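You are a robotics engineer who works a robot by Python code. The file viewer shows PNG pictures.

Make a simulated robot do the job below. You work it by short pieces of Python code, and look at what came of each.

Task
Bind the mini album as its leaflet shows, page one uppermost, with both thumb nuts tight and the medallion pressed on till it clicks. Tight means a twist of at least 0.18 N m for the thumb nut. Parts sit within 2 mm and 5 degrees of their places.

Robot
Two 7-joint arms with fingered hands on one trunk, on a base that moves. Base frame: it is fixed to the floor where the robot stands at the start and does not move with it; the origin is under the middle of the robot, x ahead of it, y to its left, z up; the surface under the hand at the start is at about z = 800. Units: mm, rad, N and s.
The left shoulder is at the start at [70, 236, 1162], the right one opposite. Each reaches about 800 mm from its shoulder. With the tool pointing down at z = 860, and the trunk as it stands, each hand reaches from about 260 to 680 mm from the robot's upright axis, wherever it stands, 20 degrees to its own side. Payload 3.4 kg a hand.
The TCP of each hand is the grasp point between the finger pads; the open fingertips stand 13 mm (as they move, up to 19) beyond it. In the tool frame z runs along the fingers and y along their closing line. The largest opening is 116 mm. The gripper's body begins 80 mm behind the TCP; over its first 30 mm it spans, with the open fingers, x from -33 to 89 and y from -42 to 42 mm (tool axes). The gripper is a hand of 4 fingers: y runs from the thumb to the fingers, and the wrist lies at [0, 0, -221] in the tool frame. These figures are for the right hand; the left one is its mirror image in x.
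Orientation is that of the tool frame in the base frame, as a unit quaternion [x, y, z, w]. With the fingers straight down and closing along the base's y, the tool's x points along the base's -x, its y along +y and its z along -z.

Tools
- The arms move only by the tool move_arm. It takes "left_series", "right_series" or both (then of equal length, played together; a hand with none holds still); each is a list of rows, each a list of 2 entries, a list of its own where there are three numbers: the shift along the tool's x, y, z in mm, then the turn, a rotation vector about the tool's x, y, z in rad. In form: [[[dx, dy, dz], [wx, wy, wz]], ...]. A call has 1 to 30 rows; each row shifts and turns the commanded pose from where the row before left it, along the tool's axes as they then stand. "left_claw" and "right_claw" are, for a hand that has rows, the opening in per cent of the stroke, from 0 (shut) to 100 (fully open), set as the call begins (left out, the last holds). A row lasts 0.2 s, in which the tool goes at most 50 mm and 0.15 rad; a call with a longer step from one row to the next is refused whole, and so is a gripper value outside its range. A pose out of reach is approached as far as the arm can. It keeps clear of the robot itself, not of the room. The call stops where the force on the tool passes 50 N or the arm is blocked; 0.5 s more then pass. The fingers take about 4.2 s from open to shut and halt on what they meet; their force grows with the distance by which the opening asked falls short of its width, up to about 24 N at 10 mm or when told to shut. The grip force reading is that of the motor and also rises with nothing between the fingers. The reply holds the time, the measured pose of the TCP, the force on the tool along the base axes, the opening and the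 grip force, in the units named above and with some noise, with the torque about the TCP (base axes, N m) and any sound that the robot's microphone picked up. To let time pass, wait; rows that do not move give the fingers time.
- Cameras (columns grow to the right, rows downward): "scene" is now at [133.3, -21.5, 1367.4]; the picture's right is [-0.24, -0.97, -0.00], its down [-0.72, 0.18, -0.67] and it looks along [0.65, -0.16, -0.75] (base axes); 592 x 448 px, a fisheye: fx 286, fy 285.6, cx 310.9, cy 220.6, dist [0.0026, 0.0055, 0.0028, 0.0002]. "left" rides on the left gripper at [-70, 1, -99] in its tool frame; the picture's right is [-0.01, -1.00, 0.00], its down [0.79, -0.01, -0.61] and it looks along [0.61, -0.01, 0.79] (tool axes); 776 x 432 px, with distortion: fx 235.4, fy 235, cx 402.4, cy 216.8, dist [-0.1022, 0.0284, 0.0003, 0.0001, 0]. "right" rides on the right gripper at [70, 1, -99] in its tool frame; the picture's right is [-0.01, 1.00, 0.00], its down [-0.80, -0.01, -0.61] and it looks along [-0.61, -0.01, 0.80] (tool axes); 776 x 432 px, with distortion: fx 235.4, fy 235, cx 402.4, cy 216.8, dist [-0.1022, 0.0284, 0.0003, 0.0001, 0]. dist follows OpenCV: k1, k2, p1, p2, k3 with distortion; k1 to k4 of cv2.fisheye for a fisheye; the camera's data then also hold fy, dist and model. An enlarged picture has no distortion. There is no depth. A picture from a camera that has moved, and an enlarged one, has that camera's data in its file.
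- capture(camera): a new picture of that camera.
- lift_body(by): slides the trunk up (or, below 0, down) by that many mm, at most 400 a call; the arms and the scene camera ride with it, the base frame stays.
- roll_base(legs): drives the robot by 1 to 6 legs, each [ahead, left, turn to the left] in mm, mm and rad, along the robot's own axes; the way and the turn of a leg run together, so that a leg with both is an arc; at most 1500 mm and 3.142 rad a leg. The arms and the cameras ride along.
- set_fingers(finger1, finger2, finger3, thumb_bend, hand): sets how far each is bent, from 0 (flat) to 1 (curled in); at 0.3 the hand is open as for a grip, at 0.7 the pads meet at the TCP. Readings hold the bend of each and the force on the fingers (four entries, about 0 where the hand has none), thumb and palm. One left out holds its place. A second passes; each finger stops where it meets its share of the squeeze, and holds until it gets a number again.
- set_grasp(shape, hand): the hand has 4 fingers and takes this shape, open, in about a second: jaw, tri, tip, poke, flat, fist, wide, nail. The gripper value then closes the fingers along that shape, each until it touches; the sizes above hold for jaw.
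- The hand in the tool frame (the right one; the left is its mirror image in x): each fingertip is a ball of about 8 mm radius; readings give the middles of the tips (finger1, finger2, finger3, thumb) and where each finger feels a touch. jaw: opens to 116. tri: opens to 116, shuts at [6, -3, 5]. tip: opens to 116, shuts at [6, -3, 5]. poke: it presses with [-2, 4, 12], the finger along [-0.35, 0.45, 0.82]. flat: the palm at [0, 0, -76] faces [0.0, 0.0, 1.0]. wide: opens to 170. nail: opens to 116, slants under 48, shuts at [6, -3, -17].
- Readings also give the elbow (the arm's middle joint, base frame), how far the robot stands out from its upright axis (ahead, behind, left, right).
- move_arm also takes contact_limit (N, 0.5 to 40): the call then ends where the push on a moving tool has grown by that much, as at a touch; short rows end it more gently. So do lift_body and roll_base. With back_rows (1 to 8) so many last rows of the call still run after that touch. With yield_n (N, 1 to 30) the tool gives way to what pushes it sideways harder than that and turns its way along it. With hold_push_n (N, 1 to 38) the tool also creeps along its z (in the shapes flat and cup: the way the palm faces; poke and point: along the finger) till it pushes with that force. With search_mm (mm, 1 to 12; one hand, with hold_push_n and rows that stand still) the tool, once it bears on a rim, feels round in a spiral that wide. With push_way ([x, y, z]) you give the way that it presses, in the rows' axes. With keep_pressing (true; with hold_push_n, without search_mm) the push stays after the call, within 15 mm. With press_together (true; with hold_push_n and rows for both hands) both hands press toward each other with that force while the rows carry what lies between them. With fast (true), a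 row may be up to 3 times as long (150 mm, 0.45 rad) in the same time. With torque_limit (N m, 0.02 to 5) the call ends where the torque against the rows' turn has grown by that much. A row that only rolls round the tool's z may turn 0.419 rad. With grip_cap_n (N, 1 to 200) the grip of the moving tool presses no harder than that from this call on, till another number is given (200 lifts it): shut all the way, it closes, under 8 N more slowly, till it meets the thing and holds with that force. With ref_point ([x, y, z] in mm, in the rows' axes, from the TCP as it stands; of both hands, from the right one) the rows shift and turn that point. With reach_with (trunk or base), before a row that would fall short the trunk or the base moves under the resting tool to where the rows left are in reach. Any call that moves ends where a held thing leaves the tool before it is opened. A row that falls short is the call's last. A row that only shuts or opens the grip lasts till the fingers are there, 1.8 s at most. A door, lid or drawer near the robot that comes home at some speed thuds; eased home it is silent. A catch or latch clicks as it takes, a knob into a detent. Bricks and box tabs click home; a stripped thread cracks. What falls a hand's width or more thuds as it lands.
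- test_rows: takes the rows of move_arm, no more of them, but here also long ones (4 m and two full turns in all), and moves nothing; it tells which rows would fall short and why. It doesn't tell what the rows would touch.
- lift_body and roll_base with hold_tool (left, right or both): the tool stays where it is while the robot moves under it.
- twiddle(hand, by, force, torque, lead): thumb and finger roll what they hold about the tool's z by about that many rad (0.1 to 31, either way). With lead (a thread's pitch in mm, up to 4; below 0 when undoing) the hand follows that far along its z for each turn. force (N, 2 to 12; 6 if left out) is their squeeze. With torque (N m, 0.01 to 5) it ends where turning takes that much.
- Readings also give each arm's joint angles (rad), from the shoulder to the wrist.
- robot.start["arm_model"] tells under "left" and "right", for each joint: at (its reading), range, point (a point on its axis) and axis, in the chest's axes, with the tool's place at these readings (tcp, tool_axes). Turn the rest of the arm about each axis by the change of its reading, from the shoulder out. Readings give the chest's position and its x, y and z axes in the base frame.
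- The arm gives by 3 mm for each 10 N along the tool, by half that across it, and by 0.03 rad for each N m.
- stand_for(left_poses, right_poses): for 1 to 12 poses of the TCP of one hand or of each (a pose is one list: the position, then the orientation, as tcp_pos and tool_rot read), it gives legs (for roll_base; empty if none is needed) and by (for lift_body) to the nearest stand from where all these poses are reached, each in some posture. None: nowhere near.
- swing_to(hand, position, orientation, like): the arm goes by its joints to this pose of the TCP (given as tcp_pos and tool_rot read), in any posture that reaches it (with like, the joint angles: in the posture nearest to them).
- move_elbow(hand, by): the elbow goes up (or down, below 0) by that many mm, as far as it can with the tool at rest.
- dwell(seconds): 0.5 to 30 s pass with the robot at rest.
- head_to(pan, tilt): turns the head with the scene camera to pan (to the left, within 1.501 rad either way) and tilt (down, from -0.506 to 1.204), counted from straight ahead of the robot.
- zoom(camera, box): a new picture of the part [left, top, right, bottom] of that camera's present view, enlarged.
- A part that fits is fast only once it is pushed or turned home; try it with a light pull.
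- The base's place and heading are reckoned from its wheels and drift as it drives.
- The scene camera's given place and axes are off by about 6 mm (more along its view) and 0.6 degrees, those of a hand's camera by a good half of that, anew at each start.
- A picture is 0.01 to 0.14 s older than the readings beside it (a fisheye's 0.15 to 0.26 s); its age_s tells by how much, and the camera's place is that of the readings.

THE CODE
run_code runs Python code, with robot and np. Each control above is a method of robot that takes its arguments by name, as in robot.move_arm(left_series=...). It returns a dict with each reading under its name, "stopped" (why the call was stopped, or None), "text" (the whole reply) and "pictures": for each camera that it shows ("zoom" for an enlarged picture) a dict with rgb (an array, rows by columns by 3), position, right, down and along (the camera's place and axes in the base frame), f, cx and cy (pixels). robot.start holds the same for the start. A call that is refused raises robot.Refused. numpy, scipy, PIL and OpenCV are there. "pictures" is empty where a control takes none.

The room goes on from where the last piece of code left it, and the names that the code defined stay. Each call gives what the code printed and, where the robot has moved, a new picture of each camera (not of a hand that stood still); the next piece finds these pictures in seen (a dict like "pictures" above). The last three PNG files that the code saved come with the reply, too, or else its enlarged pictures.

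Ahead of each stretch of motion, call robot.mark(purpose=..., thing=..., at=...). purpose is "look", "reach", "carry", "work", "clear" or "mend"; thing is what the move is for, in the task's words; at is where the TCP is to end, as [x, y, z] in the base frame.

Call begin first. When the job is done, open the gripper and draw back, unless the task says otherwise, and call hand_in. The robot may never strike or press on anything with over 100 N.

Request:
begin()

```text
The code runs in /workdir/runs/start0.
time_s: 0.0
left_tcp_pos: [411.3, -18.3, 1130.8]
left_tool_rot: [-0.001, 1.0, 0.0, 0.0]
left_force: [0.2, 0.1, -0.4]
left_torque: [0.03, 0.0, -0.01]
left_width: 115.6
left_finger_force: 0.1
left_shape: jaw
left_bend: [0.3, 0.3, 0.3, 0.3]
left_finger forces: [0.0, 0.1, 0.1, 0.1, 0.0, 0.0]
left_fingertips: [[-19.1, 65.9, 5.3], [18.6, 65.7, 4.8], [18.6, -66.3, 5.4], [-19.4, -66.1, 5.3]]
left_joint angles: [1.827, 0.173, -1.265, 1.491, -1.333, 1.929, -0.171]
left_elbow: [332.5, 256.1, 1237.5]
right_tcp_pos: [344.6, -357.2, 1110.5]
right_tool_rot: [0.0, 1.0, 0.001, 0.0]
right_force: [-0.1, -0.6, 0.8]
right_torque: [0.02, 0.01, 0.01]
right_width: 116.0
right_finger_force: 0.0
right_shape: jaw
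right_bend: [0.3, 0.3, 0.3, 0.3]
right_finger forces: [0.0, 0.0, 0.1, 0.1, 0.1, 0.0]
right_fingertips: [[18.5, 65.7, 4.8], [-19.7, 66.5, 4.5], [-19.5, -66.3, 4.7], [19.1, -65.3, 5.0]]
right_joint angles: [0.225, 1.946, 0.178, 2.079, -1.045, 1.728, 2.112]
right_elbow: [75.6, -489.6, 1267.9]
trunk travel left (down, up): [-668.0, 272.0]
robot x, y, heading: [-1.7, -0.2, 0.001]
stands out: [507.0, 263.0, 321.0, 565.0]
chest position: [3.8, -0.9, 1162.2]
chest axes: [[1.0, 0.0, -0.0022], [0.0, 1.0, 0.0014], [0.0022, -0.0014, 1.0]]
head pan, tilt: [-0.239, 0.838]
at 0 s; pictures: scene, right, left
```

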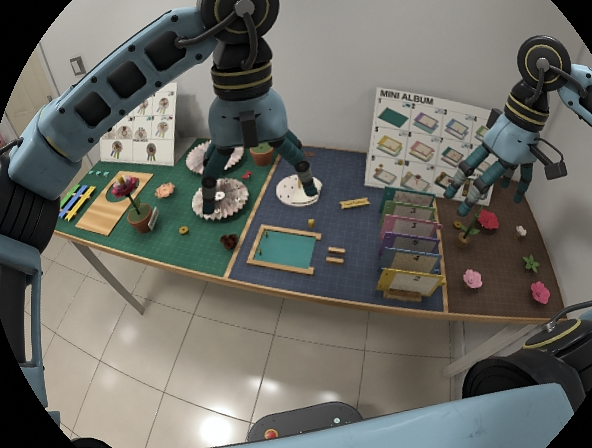

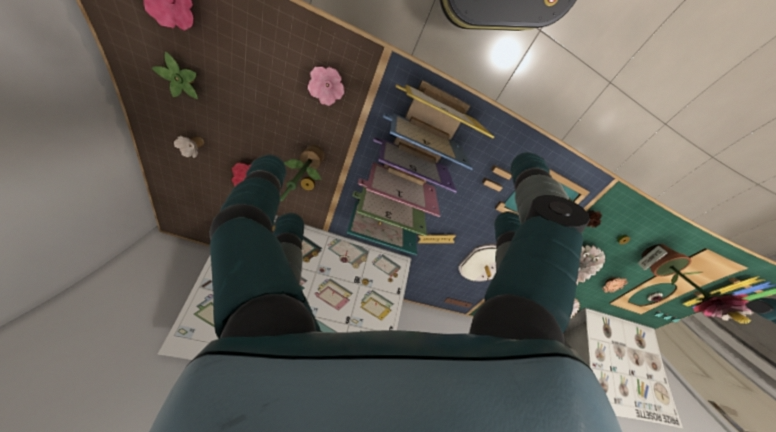

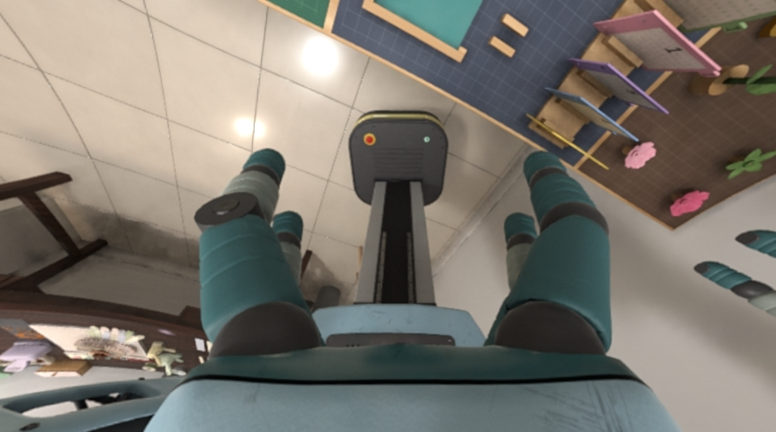

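```python
from PIL import Image
import cv2
print(robot.start.keys())
def save(p,name):
    Image.fromarray(np.asarray(p['rgb']).astype(np.uint8)).save(name)
z=robot.zoom(camera="scene", box=[360,80,500,205])
print(z['text']); p=z['pictures']['zoom']; print({k:(v if k!='rgb' else v.shape) for k,v in p.items()})
save(p,'z1.png')
z2=robot.zoom(camera="scene", box=[235,165,375,285]); save(z2['pictures']['zoom'],'z2.png')
z3=robot.zoom(camera="scene", box=[350,180,480,310]); save(z3['pictures']['zoom'],'z3.png')
```

```text
dict_keys(['stopped', 'text', 'time_s', 'left_tcp_pos', 'left_tool_rot', 'left_force', 'left_torque', 'left_width', 'left_finger_force', 'left_shape', 'left_bend', 'left_finger forces', 'left_fingertips', 'left_joint angles', 'left_elbow', 'right_tcp_pos', 'right_tool_rot', 'right_force', 'right_torque', 'right_width', 'right_finger_force', 'right_shape', 'right_bend', 'right_finger forces', 'right_fingertips', 'right_joint angles', 'right_elbow', 'trunk travel left (down, up)', 'robot x, y, heading', 'stands out', 'chest position', 'chest axes', 'head pan, tilt', 'pictures', 'arm_model'])
3.01 times; it has an f, cx and cy of its own
{'position': array([ 133.3,  -21.5, 1367.4]), 'right': array([-2.365e-01, -9.716e-01, -9.000e-04]), 'down': array([-0.7241,  0.1768, -0.6667]), 'along': array([ 0.6479, -0.157 , -0.7453]), 'f': 862.2, 'cx': -149.7, 'cy': 595.7, 'age_s': 0.206, 'rgb': (592, 592, 3)}
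at 0 s; pictures: z1.png, z2.png, z3.png
```

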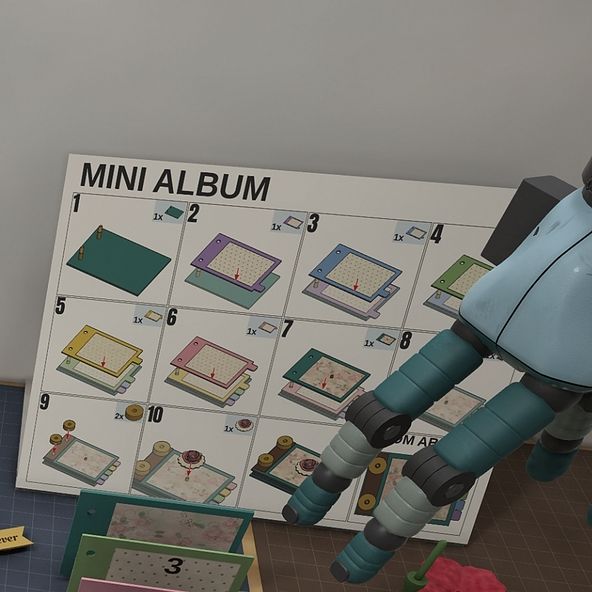

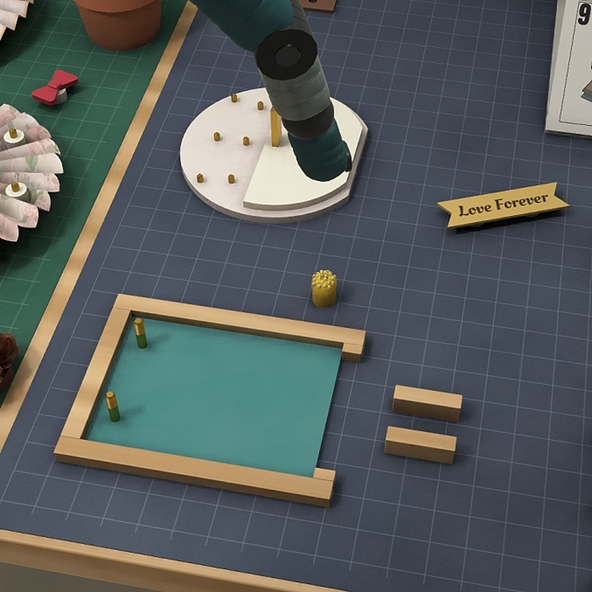

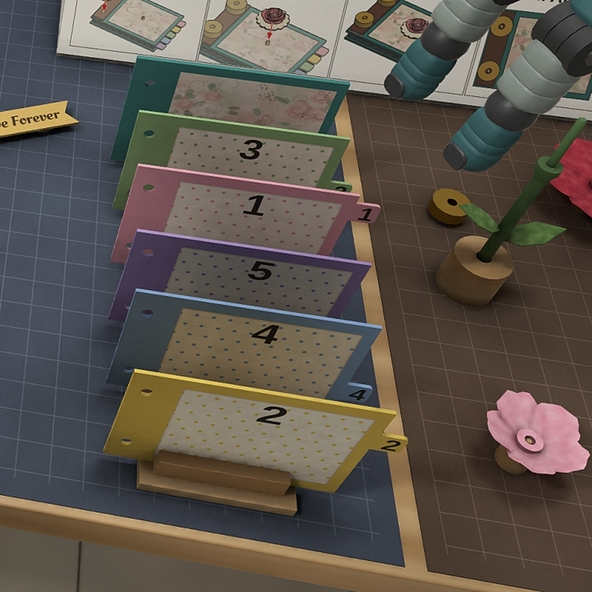

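```python
def Z(cam,box,name,rot=0):
    z=robot.zoom(camera=cam, box=box); p=z['pictures']['zoom']
    im=Image.fromarray(np.asarray(p['rgb']).astype(np.uint8))
    if rot: im=im.rotate(rot,expand=True)
    im.save(name); print(name,z['text'],p['rgb'].shape)
    return p
a=Z('scene',[368,92,442,166],'z1.png')
b=Z('scene',[362,140,432,210],'z2.png')
c=Z('right',[270,215,420,345],'z3.png',180)
```

```text
z1.png 6.32 times; it has an f, cx and cy of its own (592, 592, 3)
z2.png 7.32 times; it has an f, cx and cy of its own (592, 592, 3)
z3.png 3.16 times; it has an f, cx and cy of its own (436, 776, 3)
at 0 s; pictures: z1.png, z2.png, z3.png
```

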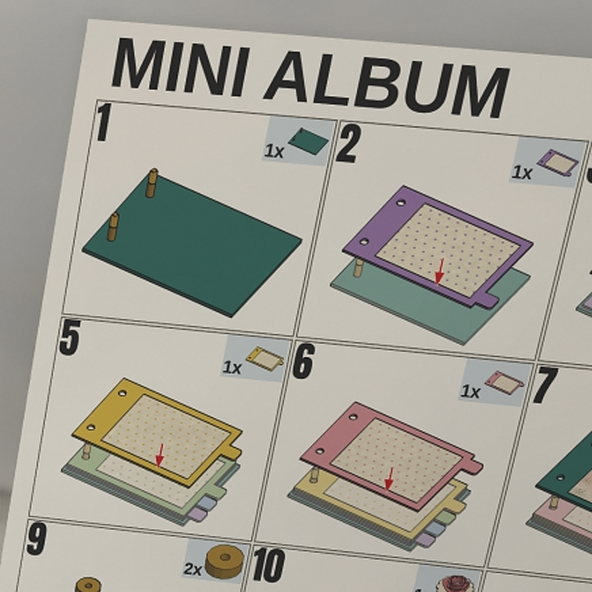

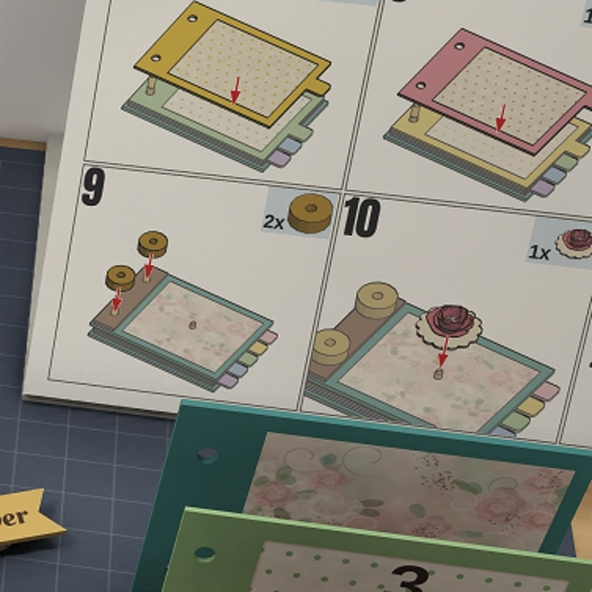

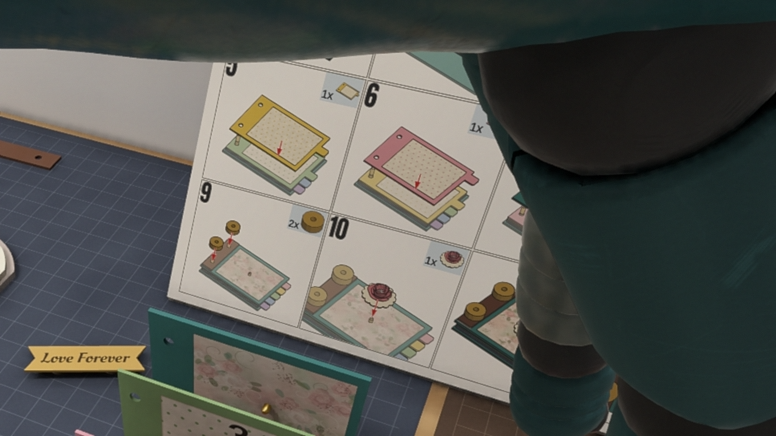

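```python
a=Z('scene',[140,165,260,275],'z1.png')
b=Z('scene',[430,195,560,320],'z2.png')
c=Z('scene',[225,135,345,225],'z3.png')
```

```text
z1.png 4.06 times; it has an f, cx and cy of its own (592, 592, 3)
z2.png 2.58 times; it has an f, cx and cy of its own (592, 592, 3)
z3.png 4.67 times; it has an f, cx and cy of its own (592, 592, 3)
at 0 s; pictures: z1.png, z2.png, z3.png
```

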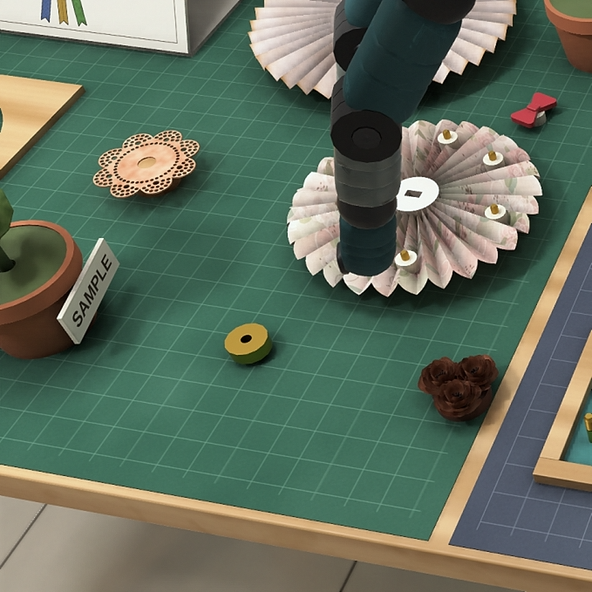

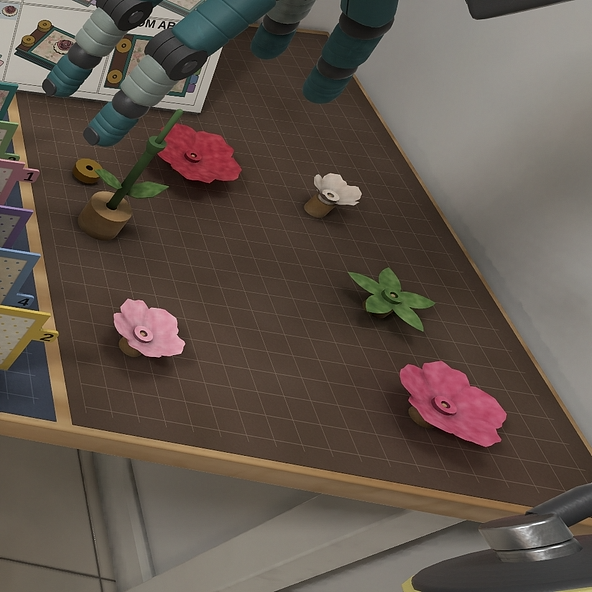

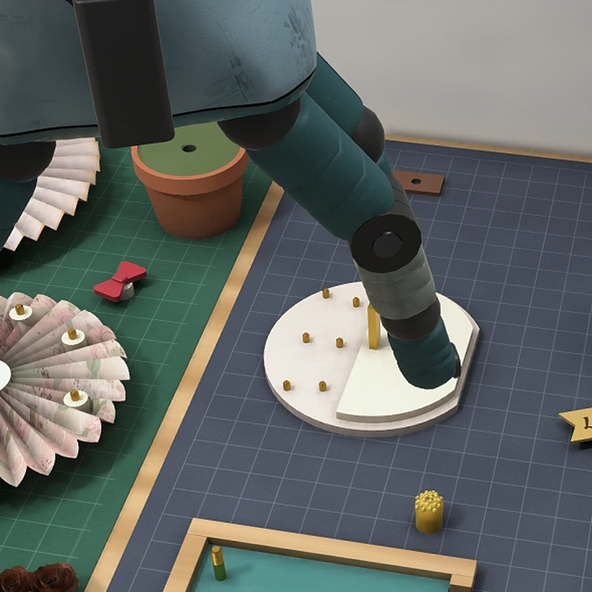

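```python
a=Z('scene',[425,125,500,205],'z1.png')
b=Z('right',[410,230,530,325],'z2.png',180)
c=Z('right',[560,190,700,320],'z3.png',180)
```

```text
z1.png 5.30 times; it has an f, cx and cy of its own (592, 592, 3)
z2.png 4.33 times; it has an f, cx and cy of its own (436, 776, 3)
z3.png 3.05 times; it has an f, cx and cy of its own (436, 776, 3)
at 0 s; pictures: z1.png, z2.png, z3.png
```

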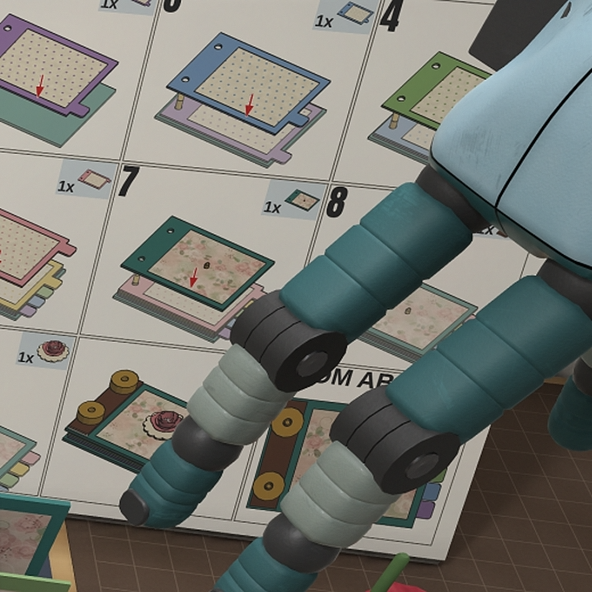

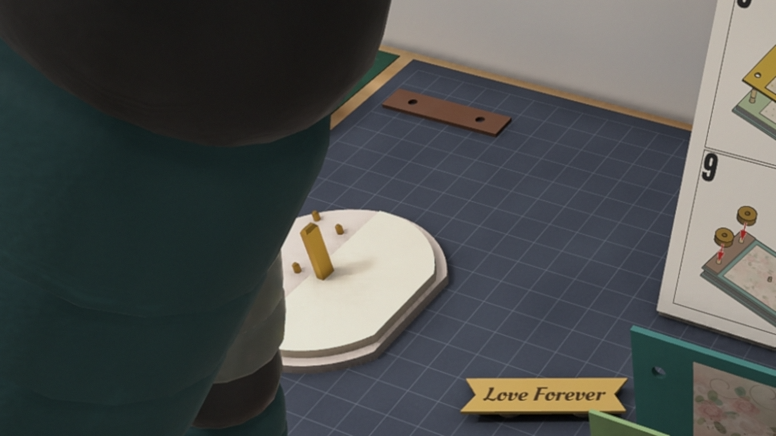

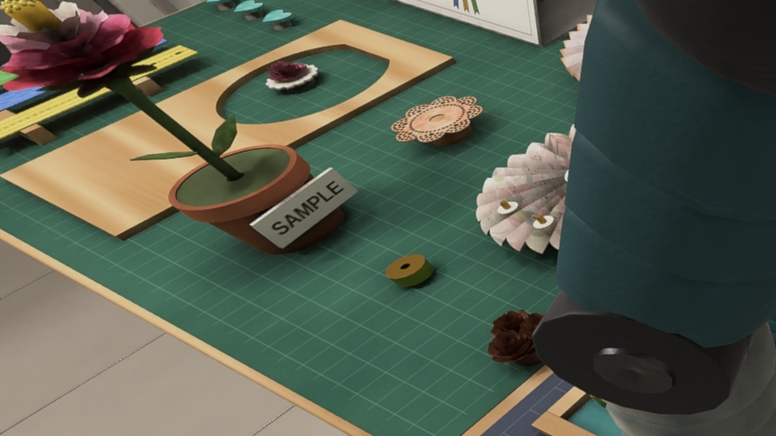

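```python
from scipy.spatial.transform import Rotation as Rot
for k,p in robot.start['pictures'].items():
    print(k,{kk:(v if kk!='rgb' else v.shape) for kk,v in p.items()})
print(robot.start['arm_model'])
js=Z('scene',[240,205,335,285],'z1.png')
jl=Z('left',[350,0,540,100],'z2.png')
jr=Z('right',[470,150,620,240],'z3.png')
```

```text
scene {'position': array([ 133.3,  -21.5, 1367.4]), 'right': array([-2.365e-01, -9.716e-01, -9.000e-04]), 'down': array([-0.7241,  0.1768, -0.6667]), 'along': array([ 0.6479, -0.157 , -0.7453]), 'f': 286.0, 'cx': 310.9, 'cy': 220.6, 'fy': 285.6, 'dist': array([0.0026, 0.0055, 0.0028, 0.0002]), 'model': 'fisheye', 'age_s': 0.206, 'rgb': (448, 592, 3)}
right {'position': array([ 273.6, -357. , 1208. ]), 'right': array([0.009, 1.   , 0.001]), 'down': array([ 0.7953, -0.0078,  0.6061]), 'along': array([ 0.6061, -0.0047, -0.7953]), 'f': 235.4, 'cx': 402.4, 'cy': 216.8, 'fy': 235.0, 'dist': array([-1.022e-01,  2.840e-02,  3.000e-04,  1.000e-04,  0.000e+00]), 'model': 'radial', 'age_s': 0.04, 'rgb': (432, 776, 3)}
left {'position': array([ 482.7,  -19.1, 1228.9]), 'right': array([ 0.0089, -1.    , -0.0024]), 'down': array([-0.7942, -0.0085,  0.6077]), 'along': array([-0.6077, -0.0035, -0.7942]), 'f': 235.4, 'cx': 402.4, 'cy': 216.8, 'fy': 235.0, 'dist': array([-1.022e-01,  2.840e-02,  3.000e-04,  1.000e-04,  0.000e+00]), 'model': 'radial', 'age_s': 0.038, 'rgb': (432, 776, 3)}
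{'left': {'at': [1.82684, 0.17209, -1.26536, 1.48981, -1.33308, 1.92946, -0.17104], 'range': [[-1.15192, 2.96706], [-0.40143, 2.56563], [-2.56563, 2.56563], [0.03491, 2.51327], [-2.86234, 2.86234], [-2.00713, 2.00713], [-3.00197, 3.00197]], 'point': [[67.4, 170.8, 0.0], [67.4, 237.7, -0.1], [145.6, 251.8, 20.5], [330.3, 257.7, 78.2], [372.7, 175.3, 118.9], [405.3, -15.0, 191.8], [405.5, -15.1, 136.8]], 'axis': [[0.0, -1.0, 0.0014], [-0.2553, 0.0014, 0.9669], [-0.9526, -0.1716, -0.2513], [0.2933, -0.2976, -0.9085], [-0.1579, 0.9222, -0.3531], [0.9854, 0.17, 0.0033], [-0.0036, 0.0017, 1.0]], 'slides': [False, False, False, False, False, False, False], 'tcp': [406.1, -15.4, -29.7], 'tool_axes': [[-1.0, 0.0001, -0.0036], [0.0002, 1.0, -0.0017], [0.0036, -0.0017, -1.0]]}, 'right': {'at': [0.22462, 1.94569, 0.17802, 2.07799, -1.04493, 1.72875, 2.11167], 'range': [[-1.15192, 2.96706], [-0.40143, 2.56563], [-2.56563, 2.56563], [0.03491, 2.51327], [-2.86234, 2.86234], [-2.00713, 2.00713], [-3.00197, 3.00197]], 'point': [[67.4, -167.5, 0.5], [67.4, -234.4, 0.6], [60.7, -310.8, 30.0], [71.3, -486.9, 109.5], [164.3, -459.9, 139.3], [338.8, -354.9, 172.3], [339.0, -355.0, 117.3]], 'axis': [[0.0, -1.0, 0.0014], [-0.9744, -0.0003, -0.2249], [-0.0824, -0.93, 0.3582], [-0.3786, 0.3617, 0.852], [0.8459, 0.5089, 0.1598], [-0.515, 0.8572, -0.0035], [0.004, -0.0017, -1.0]], 'slides': [False, False, False, False, False, False, False], 'tcp': [339.7, -355.3, -49.1], 'tool_axes': [[-1.0, -0.0001, -0.004], [-0.0001, 1.0, -0.0017], [0.004, -0.0017, -1.0]]}}
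z1.png 6.02 times; it has an f, cx and cy of its own (592, 592, 3)
z2.png 3.69 times; it has an f, cx and cy of its own (436, 776, 3)
z3.png 4.46 times; it has an f, cx and cy of its own (436, 776, 3)
at 0 s; pictures: z1.png, z2.png, z3.png
```

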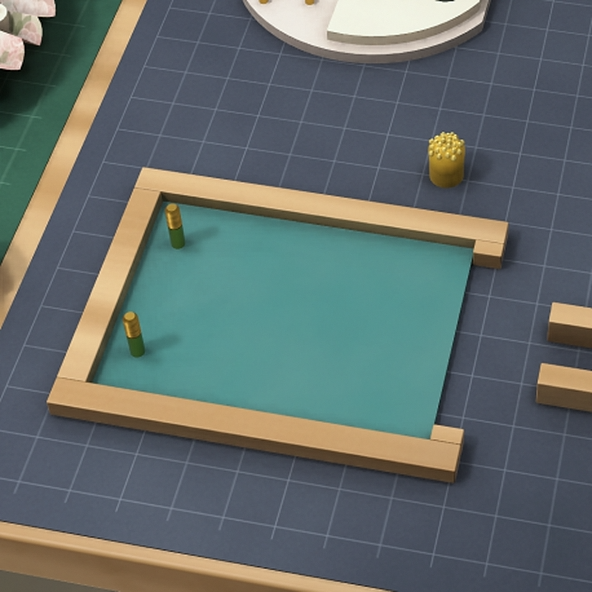

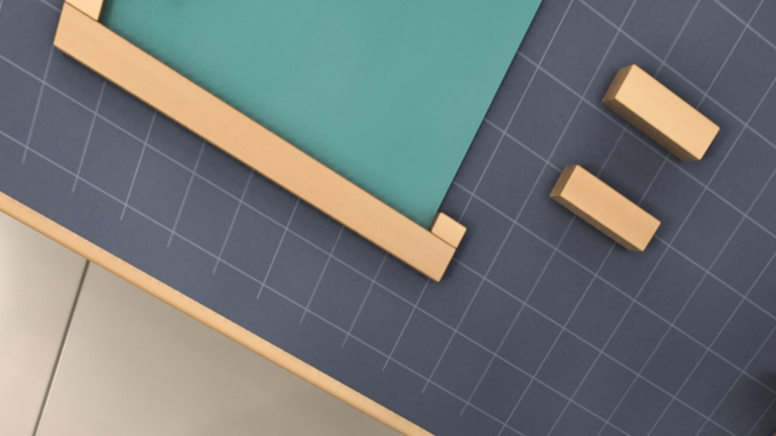

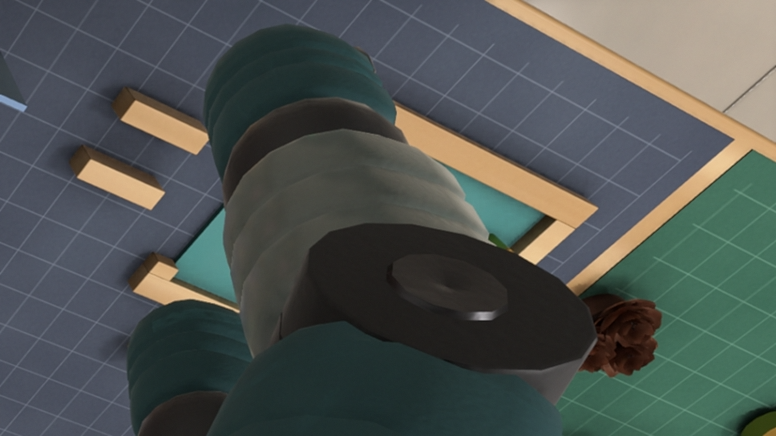

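```python
np.set_printoptions(precision=2,suppress=True,linewidth=160)
def ray(p,u,v):
    if 'dist' in p and p.get('model') is not None:
        K=np.array([[p['f'],0,p['cx']],[0,p['fy'],p['cy']],[0,0,1.]])
        pt=np.array([[[u,v]]],float)
        if p['model']=='fisheye': x,y=cv2.fisheye.undistortPoints(pt,K,np.array(p['dist']))[0,0]
        else: x,y=cv2.undistortPointsIter(pt,K,np.array(p['dist']),None,None,(cv2.TERM_CRITERIA_COUNT,100,0))[0,0]
    else:
        x=(u-p['cx'])/p['f']; y=(v-p['cy'])/p.get('fy',p['f'])
    d=x*np.array(p['right'])+y*np.array(p['down'])+np.array(p['along'])
    return np.array(p['position'],float),d/np.linalg.norm(d)
def onz(p,u,v,z):
    o,d=ray(p,u,v); return o+d*(z-o[2])/d[2]
def tri(*obs):
    A=np.zeros((3,3));b=np.zeros(3);rs=[ray(*o) for o in obs]
    for o,d in rs:
        M=np.eye(3)-np.outer(d,d);A+=M;b+=M@o
    X=np.linalg.solve(A,b)
    return X,np.array([np.linalg.norm(np.cross(X-o,d)) for o,d in rs])
def proj(p,X):
    X=np.asarray(X,float);D=X-np.array(p['position'])
    zc=D@np.array(p['along']);x=D@np.array(p['right'])/zc;y=D@np.array(p['down'])/zc
    if 'dist' in p and p.get('model') is not None:
        k=p['dist']
        if p['model']=='fisheye':
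            r=np.sqrt(x*x+y*y)+1e-12;t=np.arctan(r);td=t*(1+k[0]*t**2+k[1]*t**4+k[2]*t**6+k[3]*t**8);x=x*td/r;y=y*td/r
        else:
            r2=x*x+y*y;s=1+k[0]*r2+k[1]*r2*r2+k[4]*r2**3
            x,y=x*s+2*k[2]*x*y+k[3]*(r2+2*x*x),y*s+k[2]*(r2+2*y*y)+2*k[3]*x*y
    u=x*p['f']+p['cx'];v=y*p.get('fy',p['f'])+p['cy']
    u=np.where(zc>0,u,-1e4)
    return np.stack([u,v],-1)
print(tri((js,457,450),(jl,440,282)))
print(tri((js,48,402),(jl,54,44),(jr,598,208)))
print(tri((js,463,430),(jl,467,229)))
print(tri((js,541,364),(jl,576,165)))
print(tri((js,552,303),(jl,634,65),(jr,153,209)))
print(tri((js,508,222),(jr,133,291)))
for uv in [(48,402),(457,450),(508,222),(142,168)]: print(onz(js,*uv,810))
for uv in [(137,352),(177,244)]: print(onz(js,*uv,803))
```

```text
(array([ 462.81, -106.52,  816.12]), array([0.23, 0.23]))
(array([527.76,  40.79, 800.92]), array([2.27, 3.34, 5.34]))
(array([ 479.15, -114.93,  803.09]), array([2.26, 2.26]))
(array([ 498.58, -151.12,  807.58]), array([2.18, 2.18]))
(array([ 522.94, -162.85,  807.65]), array([2.58, 4.98, 5.76]))
(array([ 570.19, -156.24,  801.29]), array([3.72, 3.72]))
[524.15  39.71 810.  ]
[ 466.42 -107.23  810.  ]
[ 568.1  -154.45  810.  ]
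[634.11  -9.83 810.  ]
[544.32   4.13 803.  ]
[594.93 -18.72 803.  ]
at 0 s; pictures: none, as the robot has not moved
```

```python
from PIL import ImageDraw
TH=np.radians(-24.4)
def Rz(t): return Rot.from_rotvec([0,0,t]).as_matrix()
RT=Rz(TH)
def T2B(x): return np.asarray(x,float)@RT.T
def B2T(x): return np.asarray(x,float)@RT
def zp(cam,box): return robot.zoom(camera=cam, box=[int(b) for b in box])['pictures']['zoom']
def ortho(ps,a0,a1,l0,l1,z,s,name=None,grid=50):
    # picture up = +a, picture left = +l
    A,L=np.meshgrid(np.arange(a1,a0,-1/s),np.arange(l1,l0,-1/s),indexing='ij')
    X=T2B(np.stack([A,L,np.full_like(A,z)],-1))
    out=np.zeros(A.shape+(3,),np.uint8)
    for p in ps:
        uv=proj(p,X).astype(np.float32);h,w=p['rgb'].shape[:2]
        m=(uv[...,0]>=0)&(uv[...,0]<w-1)&(uv[...,1]>=0)&(uv[...,1]<h-1)
        im=cv2.remap(np.asarray(p['rgb']).astype(np.uint8),uv[...,0],uv[...,1],cv2.INTER_CUBIC)
        out[m]=im[m]
    im=Image.fromarray(out);d=ImageDraw.Draw(im)
    if grid:
        for a in np.arange(np.ceil(a0/grid)*grid,a1,grid):
            d.text((2,(a1-a)*s-5),'%g'%a,fill=(255,255,0))
            for l in np.arange(np.ceil(l0/grid)*grid,l1,grid):
                x,y=(l1-l)*s,(a1-a)*s;d.line([x-3,y,x+3,y],fill=(255,0,0));d.line([x,y-3,x,y+3],fill=(255,0,0))
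        for l in np.arange(np.ceil(l0/grid)*grid,l1,grid): d.text(((l1-l)*s-8,2),'%g'%l,fill=(255,255,0))
    if name: im.save(name)
    return im
S0=[robot.start['pictures']['scene']]
for u in range(40,560,85):
    for v in (130,215):
        S0.append(zp('scene',[u,v,min(u+110,592),v+110]))
ortho(S0,380,920,-450,900,800,1.1,'o1.png')
```

```text
at 0 s; pictures: o1.png
```

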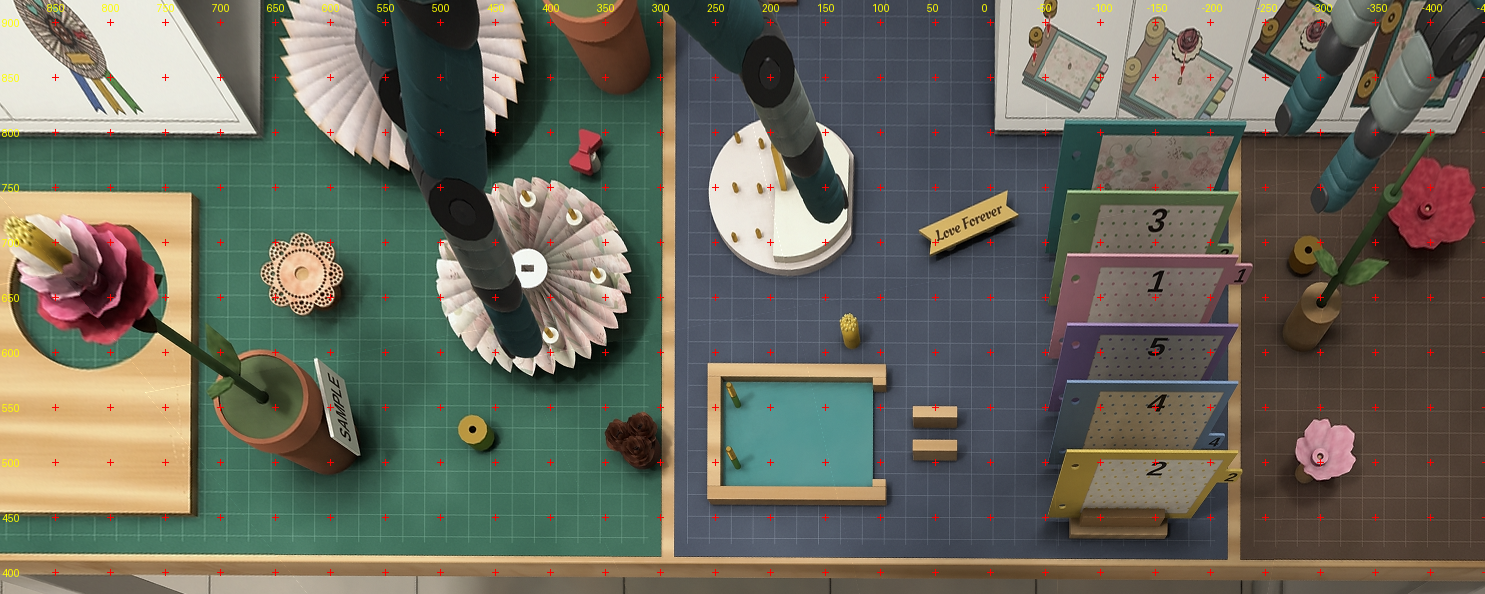

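```python
rs=Z('scene',[368,195,452,305],'z1.png')
rl=Z('left',[520,0,730,175],'z2.png')
rr=Z('right',[340,75,500,260],'z3.png')
```

```text
z1.png 4.81 times; it has an f, cx and cy of its own (592, 592, 3)
z2.png 2.23 times; it has an f, cx and cy of its own (436, 776, 3)
z3.png 2.25 times; it has an f, cx and cy of its own (436, 776, 3)
at 0 s; pictures: z1.png, z2.png, z3.png
```

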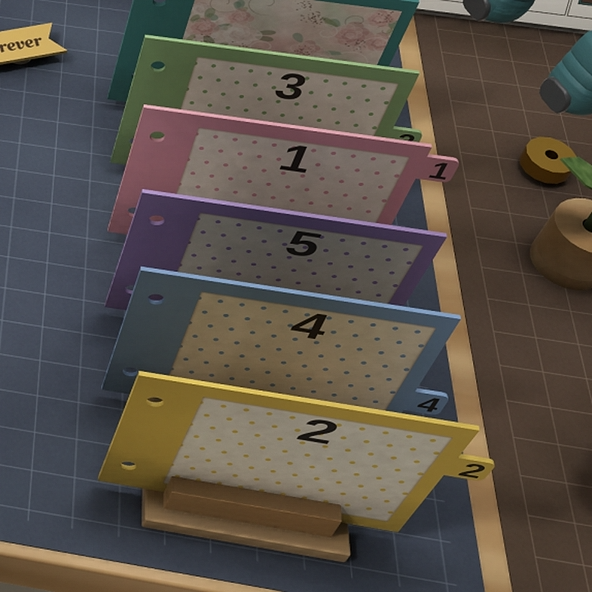

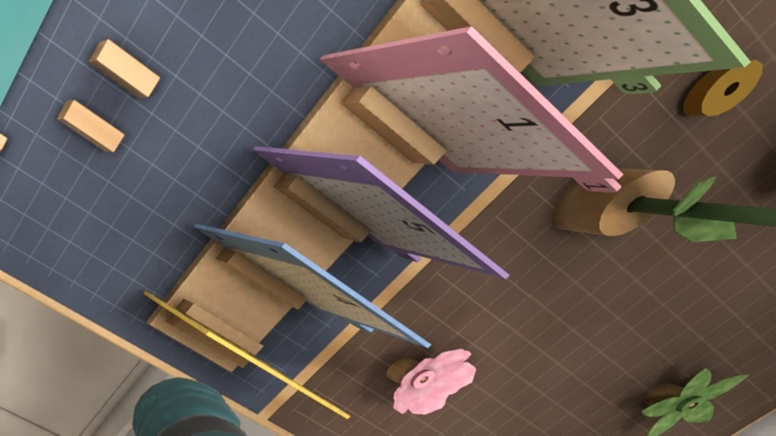

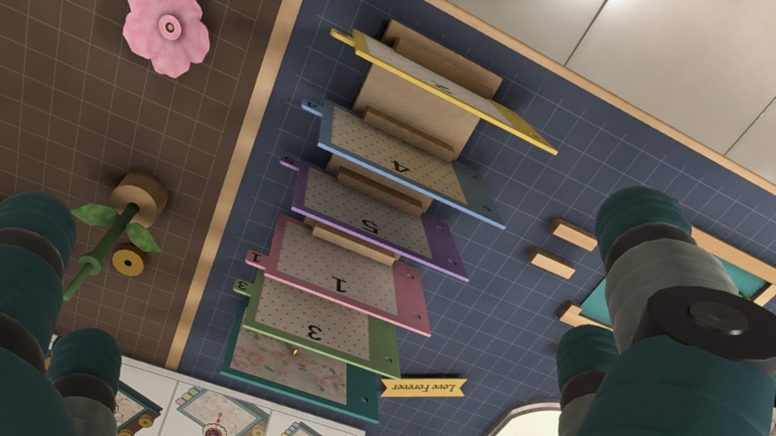

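```python
def TT(*obs):
    X,r=tri(*obs); return B2T(X),r
obs={
'y_TL':[(rs,139,373),(rl,210,333),(rr,557,152)],'y_TR':[(rs,479,427),(rl,349,417),(rr,355,53)],
'b_TL':[(rs,141,268),(rl,285,245),(rr,505,226)],'b_TR':[(rs,460,316),(rl,429,346),(rr,318,145)],
'v_TL':[(rs,143,191),(rl,360,157),(rr,468,279)],'v_TR':[(rs,446,235),(rl,508,276),(rr,291,207)],
'p_TL':[(rs,144,106),(rl,470,30),(rr,430,334)],'p_TR':[(rs,431,146),(rl,622,175),(rr,264,272)],
'g_TL':[(rs,145,36),(rr,400,378)],'g_TR':[(rs,419,72),(rl,750,64),(rr,242,325)],
'y_BL':[(rs,99,480),(rl,146,293)],'b_BL':[(rs,102,388),(rl,195,227)],'v_BL':[(rs,105,306),(rl,254,149)],'p_BL':[(rs,108,231),(rl,321,59)],
'nutR':[(rs,552,155),(rl,731,88),(rr,128,262)],
'stembase':[(rl,637,205),(rr,132,209)],
'pinkfl':[(rl,424,379),(rr,170,27)],
}
for k,o in obs.items(): print(k,*TT(*o))
```

```text
y_TL [445.09 -55.24 896.09] [3.56 5.03 5.78]
y_TR [ 445.   -184.86  896.35] [3.87 4.05 5.16]
b_TL [497.97 -55.39 895.12] [3.46 5.31 6.3 ]
b_TR [ 497.59 -184.83  895.97] [3.7  4.45 5.33]
v_TL [542.21 -55.63 894.07] [3.04 5.62 6.28]
v_TR [ 541.52 -185.68  894.49] [3.93 5.32 6.09]
p_TL [594.93 -55.72 893.92] [3.19 5.75 6.33]
p_TR [ 594.79 -186.19  893.45] [3.86 6.05 6.61]
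g_TL [643.24 -54.26 889.72] [3.84 3.84]
g_TR [ 643.4  -186.66  893.79] [4.01 5.99 5.99]
y_BL [449.72 -54.21 804.87] [2.97 2.97]
b_BL [497.26 -53.64 805.91] [2.68 2.68]
v_BL [545.89 -54.09 805.  ] [3.14 3.14]
p_BL [593.92 -54.18 804.63] [3.06 3.06]
nutR [ 686.35 -290.44  805.6 ] [4.27 5.98 6.76]
stembase [ 622.64 -294.75  824.46] [4.77 4.77]
pinkfl [ 490.72 -295.92  818.84] [5.18 5.18]
at 0 s; pictures: none, as the robot has not moved
```

```python
def up(p,box,name,s=3):
    im=Image.fromarray(np.asarray(p['rgb']).astype(np.uint8)).crop(box)
    im=im.resize((im.width*s,im.height*s),Image.BICUBIC); d=ImageDraw.Draw(im)
    st=20 if (box[2]-box[0])<=260 else 50
    for u in range((box[0]//st+1)*st,box[2],st): d.text(((u-box[0]+.5)*s-8,6),str(u),fill=(255,255,0)); d.line([(u-box[0]+.5)*s,0,(u-box[0]+.5)*s,5],fill=(255,0,0))
    for v in range((box[1]//st+1)*st,box[3],st): d.text((7,(v-box[1]+.5)*s-5),str(v),fill=(255,255,0)); d.line([0,(v-box[1]+.5)*s,5,(v-box[1]+.5)*s],fill=(255,0,0))
    if name: im.save(name)
    return im
ps=Z('scene',[250,228,282,260],'z1.png')
ph=Z('scene',[372,262,404,294],'z2.png')
print(ps['f'],ph['f'])
pst=Z('scene',[440,185,510,255],'z3.png')
```

```text
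z1.png 7.72 times; it has an f, cx and cy of its own (592, 592, 3)
z2.png 7.72 times; it has an f, cx and cy of its own (592, 592, 3)
2208.4 2208.4
z3.png 5.85 times; it has an f, cx and cy of its own (592, 592, 3)
at 0 s; pictures: z1.png, z2.png, z3.png
```

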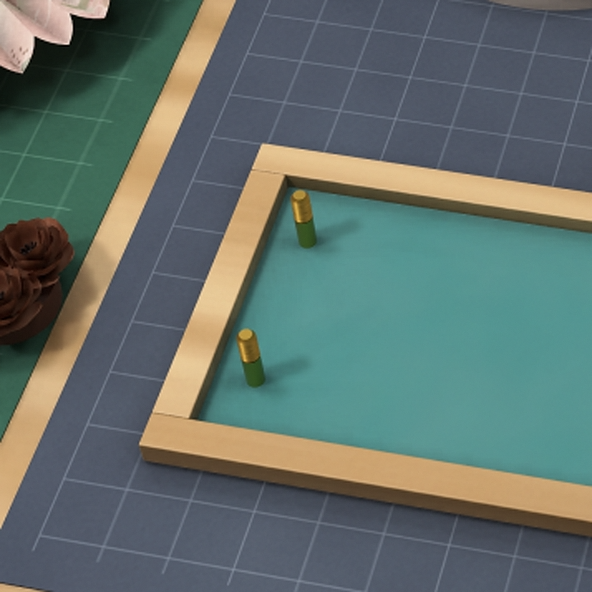

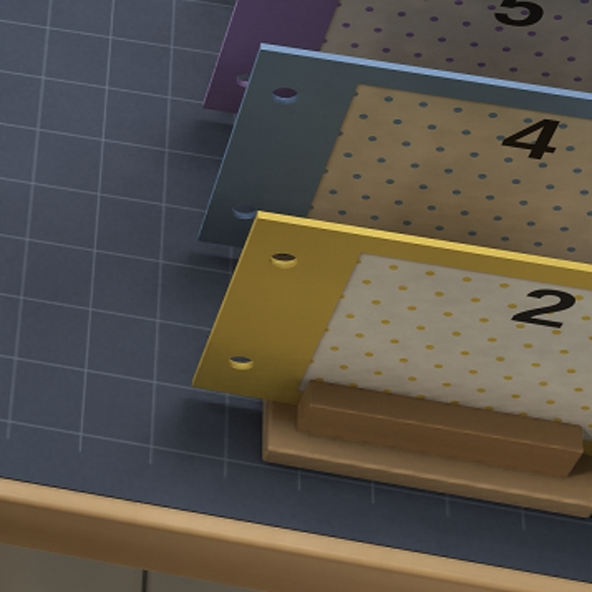

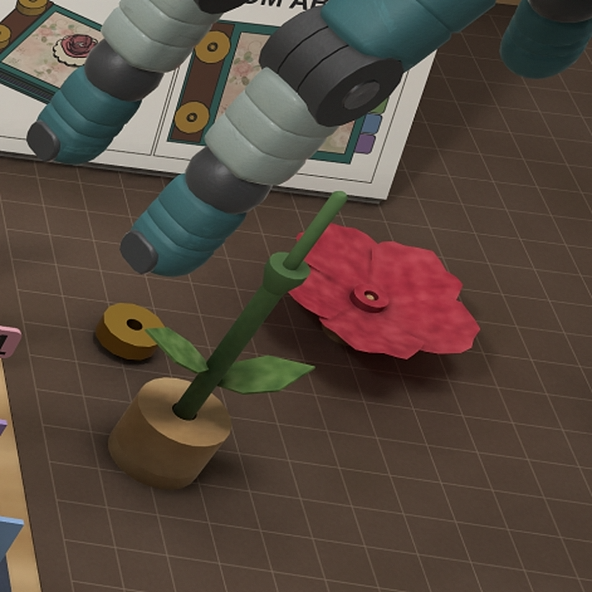

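```python
from scipy.optimize import least_squares
AM=robot.start['arm_model']
def fk(side,q,allp=False):
    m=AM[side];R=np.eye(3);t=np.zeros(3);pts=[]
    for i in range(7):
        p=np.array(m['point'][i]);ax=np.array(m['axis'][i]);ax=ax/np.linalg.norm(ax)
        pts.append(R@p+t)
        Ri=Rot.from_rotvec(ax*(q[i]-m['at'][i])).as_matrix();ti=p-Ri@p
        t=R@ti+t;R=R@Ri
    P=R@np.array(m['tcp'])+t;Rt=R@np.array(m['tool_axes']).T
    return (P,Rt,np.array(pts)) if allp else (P,Rt)
for s in('left','right'):
    P,Rt,pts=fk(s,robot.start[s+'_joint angles'],True);print(P,np.linalg.norm(pts[3]-pts[1]),np.linalg.norm(pts[5]-pts[3]))
# posts, hole, stem
def onplane(p,u,v,n,c):
    o,d=ray(p,u,v);o=B2T(o);d=B2T(d);n=np.array(n,float);return o+d*(c-o@n)/(d@n)
b=B2T(onz(ps,254.5,379,803));print('post',b,onplane(ps,246.5,334,[1,0,0],b[0]))
b=B2T(onz(ps,307,241,803));print('post',b,onplane(ps,301,195,[1,0,0],b[0]))
for uv in [(258,217),(192,384),(271.5,259),(297,261.5),(284,260),(241,362)]: print(uv,onplane(ph,*uv,[1,0,0],445))
print('stem top',onplane(pst,339,196,[1,0,0],622),onplane(pst,185,410,[1,0,0],622))
L0=robot.start['pictures']['left']
print('base front',onz(L0,400,111,250),'column',onz(L0,398,181,250))
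a=Z('left',[300,90,500,360],'z1.png')
b=Z('right',[430,270,500,325],'z2.png',180); strip_r=b
strip_s=Z('scene',[285,135,345,175],'z3.png')
```

```text
[406.05 -15.3  -29.55] 275.0405416067743 304.7872210722336
[ 339.69 -355.09  -49.11] 275.0103089989691 304.8345286411447
post [494.43 228.86 803.  ] [494.43 228.06 826.74]
post [549.88 228.53 803.  ] [549.88 227.66 826.67]
(258, 217) [445.   -51.75 896.57]
(192, 384) [445.   -50.52 810.09]
(271.5, 259) [445.   -58.56 878.79]
(297, 261.5) [445.   -64.75 879.5 ]
(284, 260) [445.   -61.58 879.24]
(241, 362) [445.   -60.86 826.14]
stem top [ 622.   -286.14  949.11] [ 622.   -285.94  826.17]
base front [261.44  -9.22 250.  ] column [-54.3   -0.85 250.  ]
z1.png 1.53 times; it has an f, cx and cy of its own (436, 776, 3)
z2.png 7.42 times; it has an f, cx and cy of its own (436, 776, 3)
z3.png 7.72 times; it has an f, cx and cy of its own (592, 592, 3)
at 0 s; pictures: z1.png, z2.png, z3.png
```

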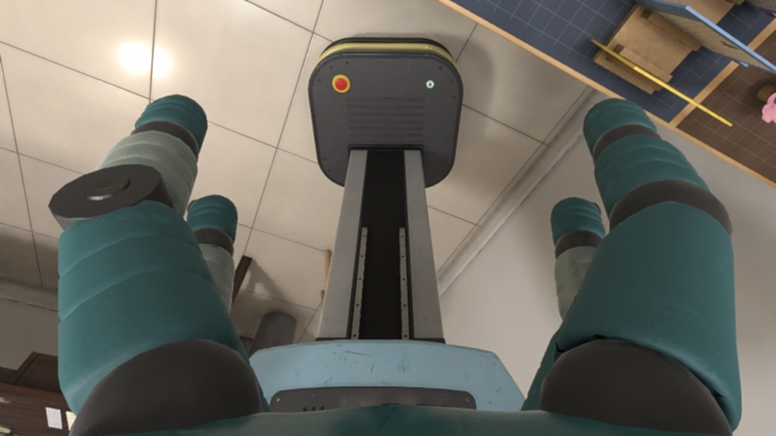

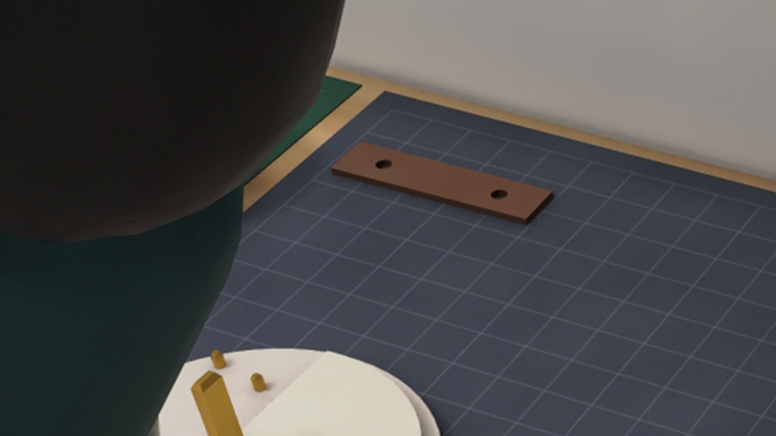

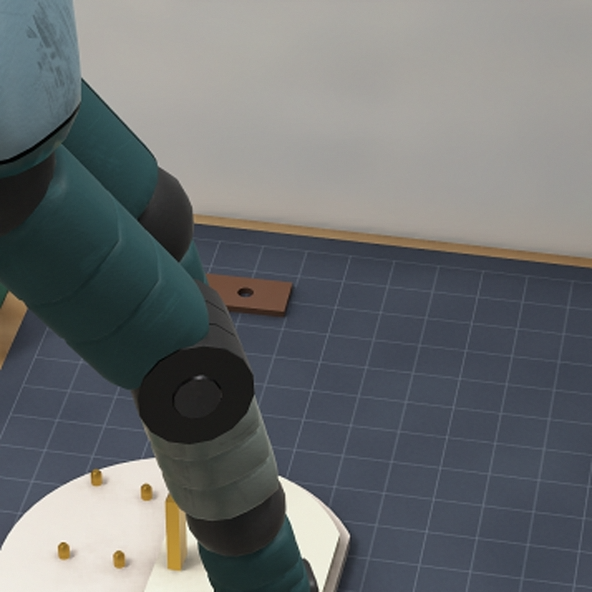

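```python
from scipy.ndimage import gaussian_filter1d
def H(R,t):
    M=np.eye(4);M[:3,:3]=R;M[:3,3]=t;return M
def H6(x): return H(Rot.from_rotvec(x[3:6]).as_matrix(),x[:3])
def V6(M): return np.r_[M[:3,3],Rot.from_matrix(M[:3,:3]).as_rotvec()]
inv=np.linalg.inv
def camH(p):
    R=np.array([p['right'],p['down'],p['along']],float).T;u,s,vt=np.linalg.svd(R);return H(u@vt,p['position'])
def withH(p,M):
    q=dict(p);q['position']=M[:3,3];q['right']=M[:3,0];q['down']=M[:3,1];q['along']=M[:3,2];return q
WB=H(RT.T,[0,0,0])
def orthoW(ps,a0,a1,l0,l1,z,s,name=None,grid=50,F=None):
    A,L=np.meshgrid(np.arange(a1,a0,-1/s),np.arange(l1,l0,-1/s),indexing='ij')
    X=np.stack([A,L,np.full_like(A,z)],-1)
    if F is not None: X=X@F[:3,:3].T+F[:3,3]
    out=np.zeros(A.shape+(3,),np.uint8)
    for p in ps:
        uv=proj(p,X).astype(np.float32);h,w=p['rgb'].shape[:2]
        m=(uv[...,0]>=0)&(uv[...,0]<w-1)&(uv[...,1]>=0)&(uv[...,1]<h-1)
        im=cv2.remap(np.asarray(p['rgb']).astype(np.uint8),uv[...,0],uv[...,1],cv2.INTER_CUBIC)
        out[m]=im[m]
    im=Image.fromarray(out);d=ImageDraw.Draw(im)
    if grid:
        for a in np.arange(np.ceil(a0/grid)*grid,a1,grid):
            d.text((2,(a1-a)*s-5),'%g'%a,fill=(255,255,0))
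            for l in np.arange(np.ceil(l0/grid)*grid,l1,grid):
                x,y=(l1-l)*s,(a1-a)*s;d.line([x-3,y,x+3,y],fill=(255,0,0));d.line([x,y-3,x,y+3],fill=(255,0,0))
        for l in np.arange(np.ceil(l0/grid)*grid,l1,grid): d.text(((l1-l)*s-8,2),'%g'%l,fill=(255,255,0))
    if name: im.save(name)
    return im
SW=[withH(p,WB@camH(p)) for p in S0]
im=orthoW(SW,390,1010,-240,320,800,2,'o1.png')
g=np.asarray(orthoW(SW,400,800,-45,-30,800,5,grid=0)).astype(float).mean(2).mean(1)
from scipy.signal import find_peaks
pk,_=find_peaks(gaussian_filter1d(g,2),prominence=3);print(800-pk/5)
g=np.asarray(orthoW(SW,425,455,-50,290,800,5,grid=0)).astype(float).mean(2).mean(0)
pk,_=find_peaks(gaussian_filter1d(g,2),prominence=3);print(290-pk/5)
```

```text
[799.  785.8 766.  746.2 726.4 706.6 686.8 667.2 647.4 627.6 607.8 588.  568.4 548.6 528.8 509.  489.2 469.4 449.6 429.8 414.2 410. ]
[275.4 255.6 235.6 215.8 196.  176.2 156.4 136.6 116.6  96.8  77.   57.   37.2  17.6  -2.4 -22.2 -41.4]
at 0 s; pictures: o1.png
```

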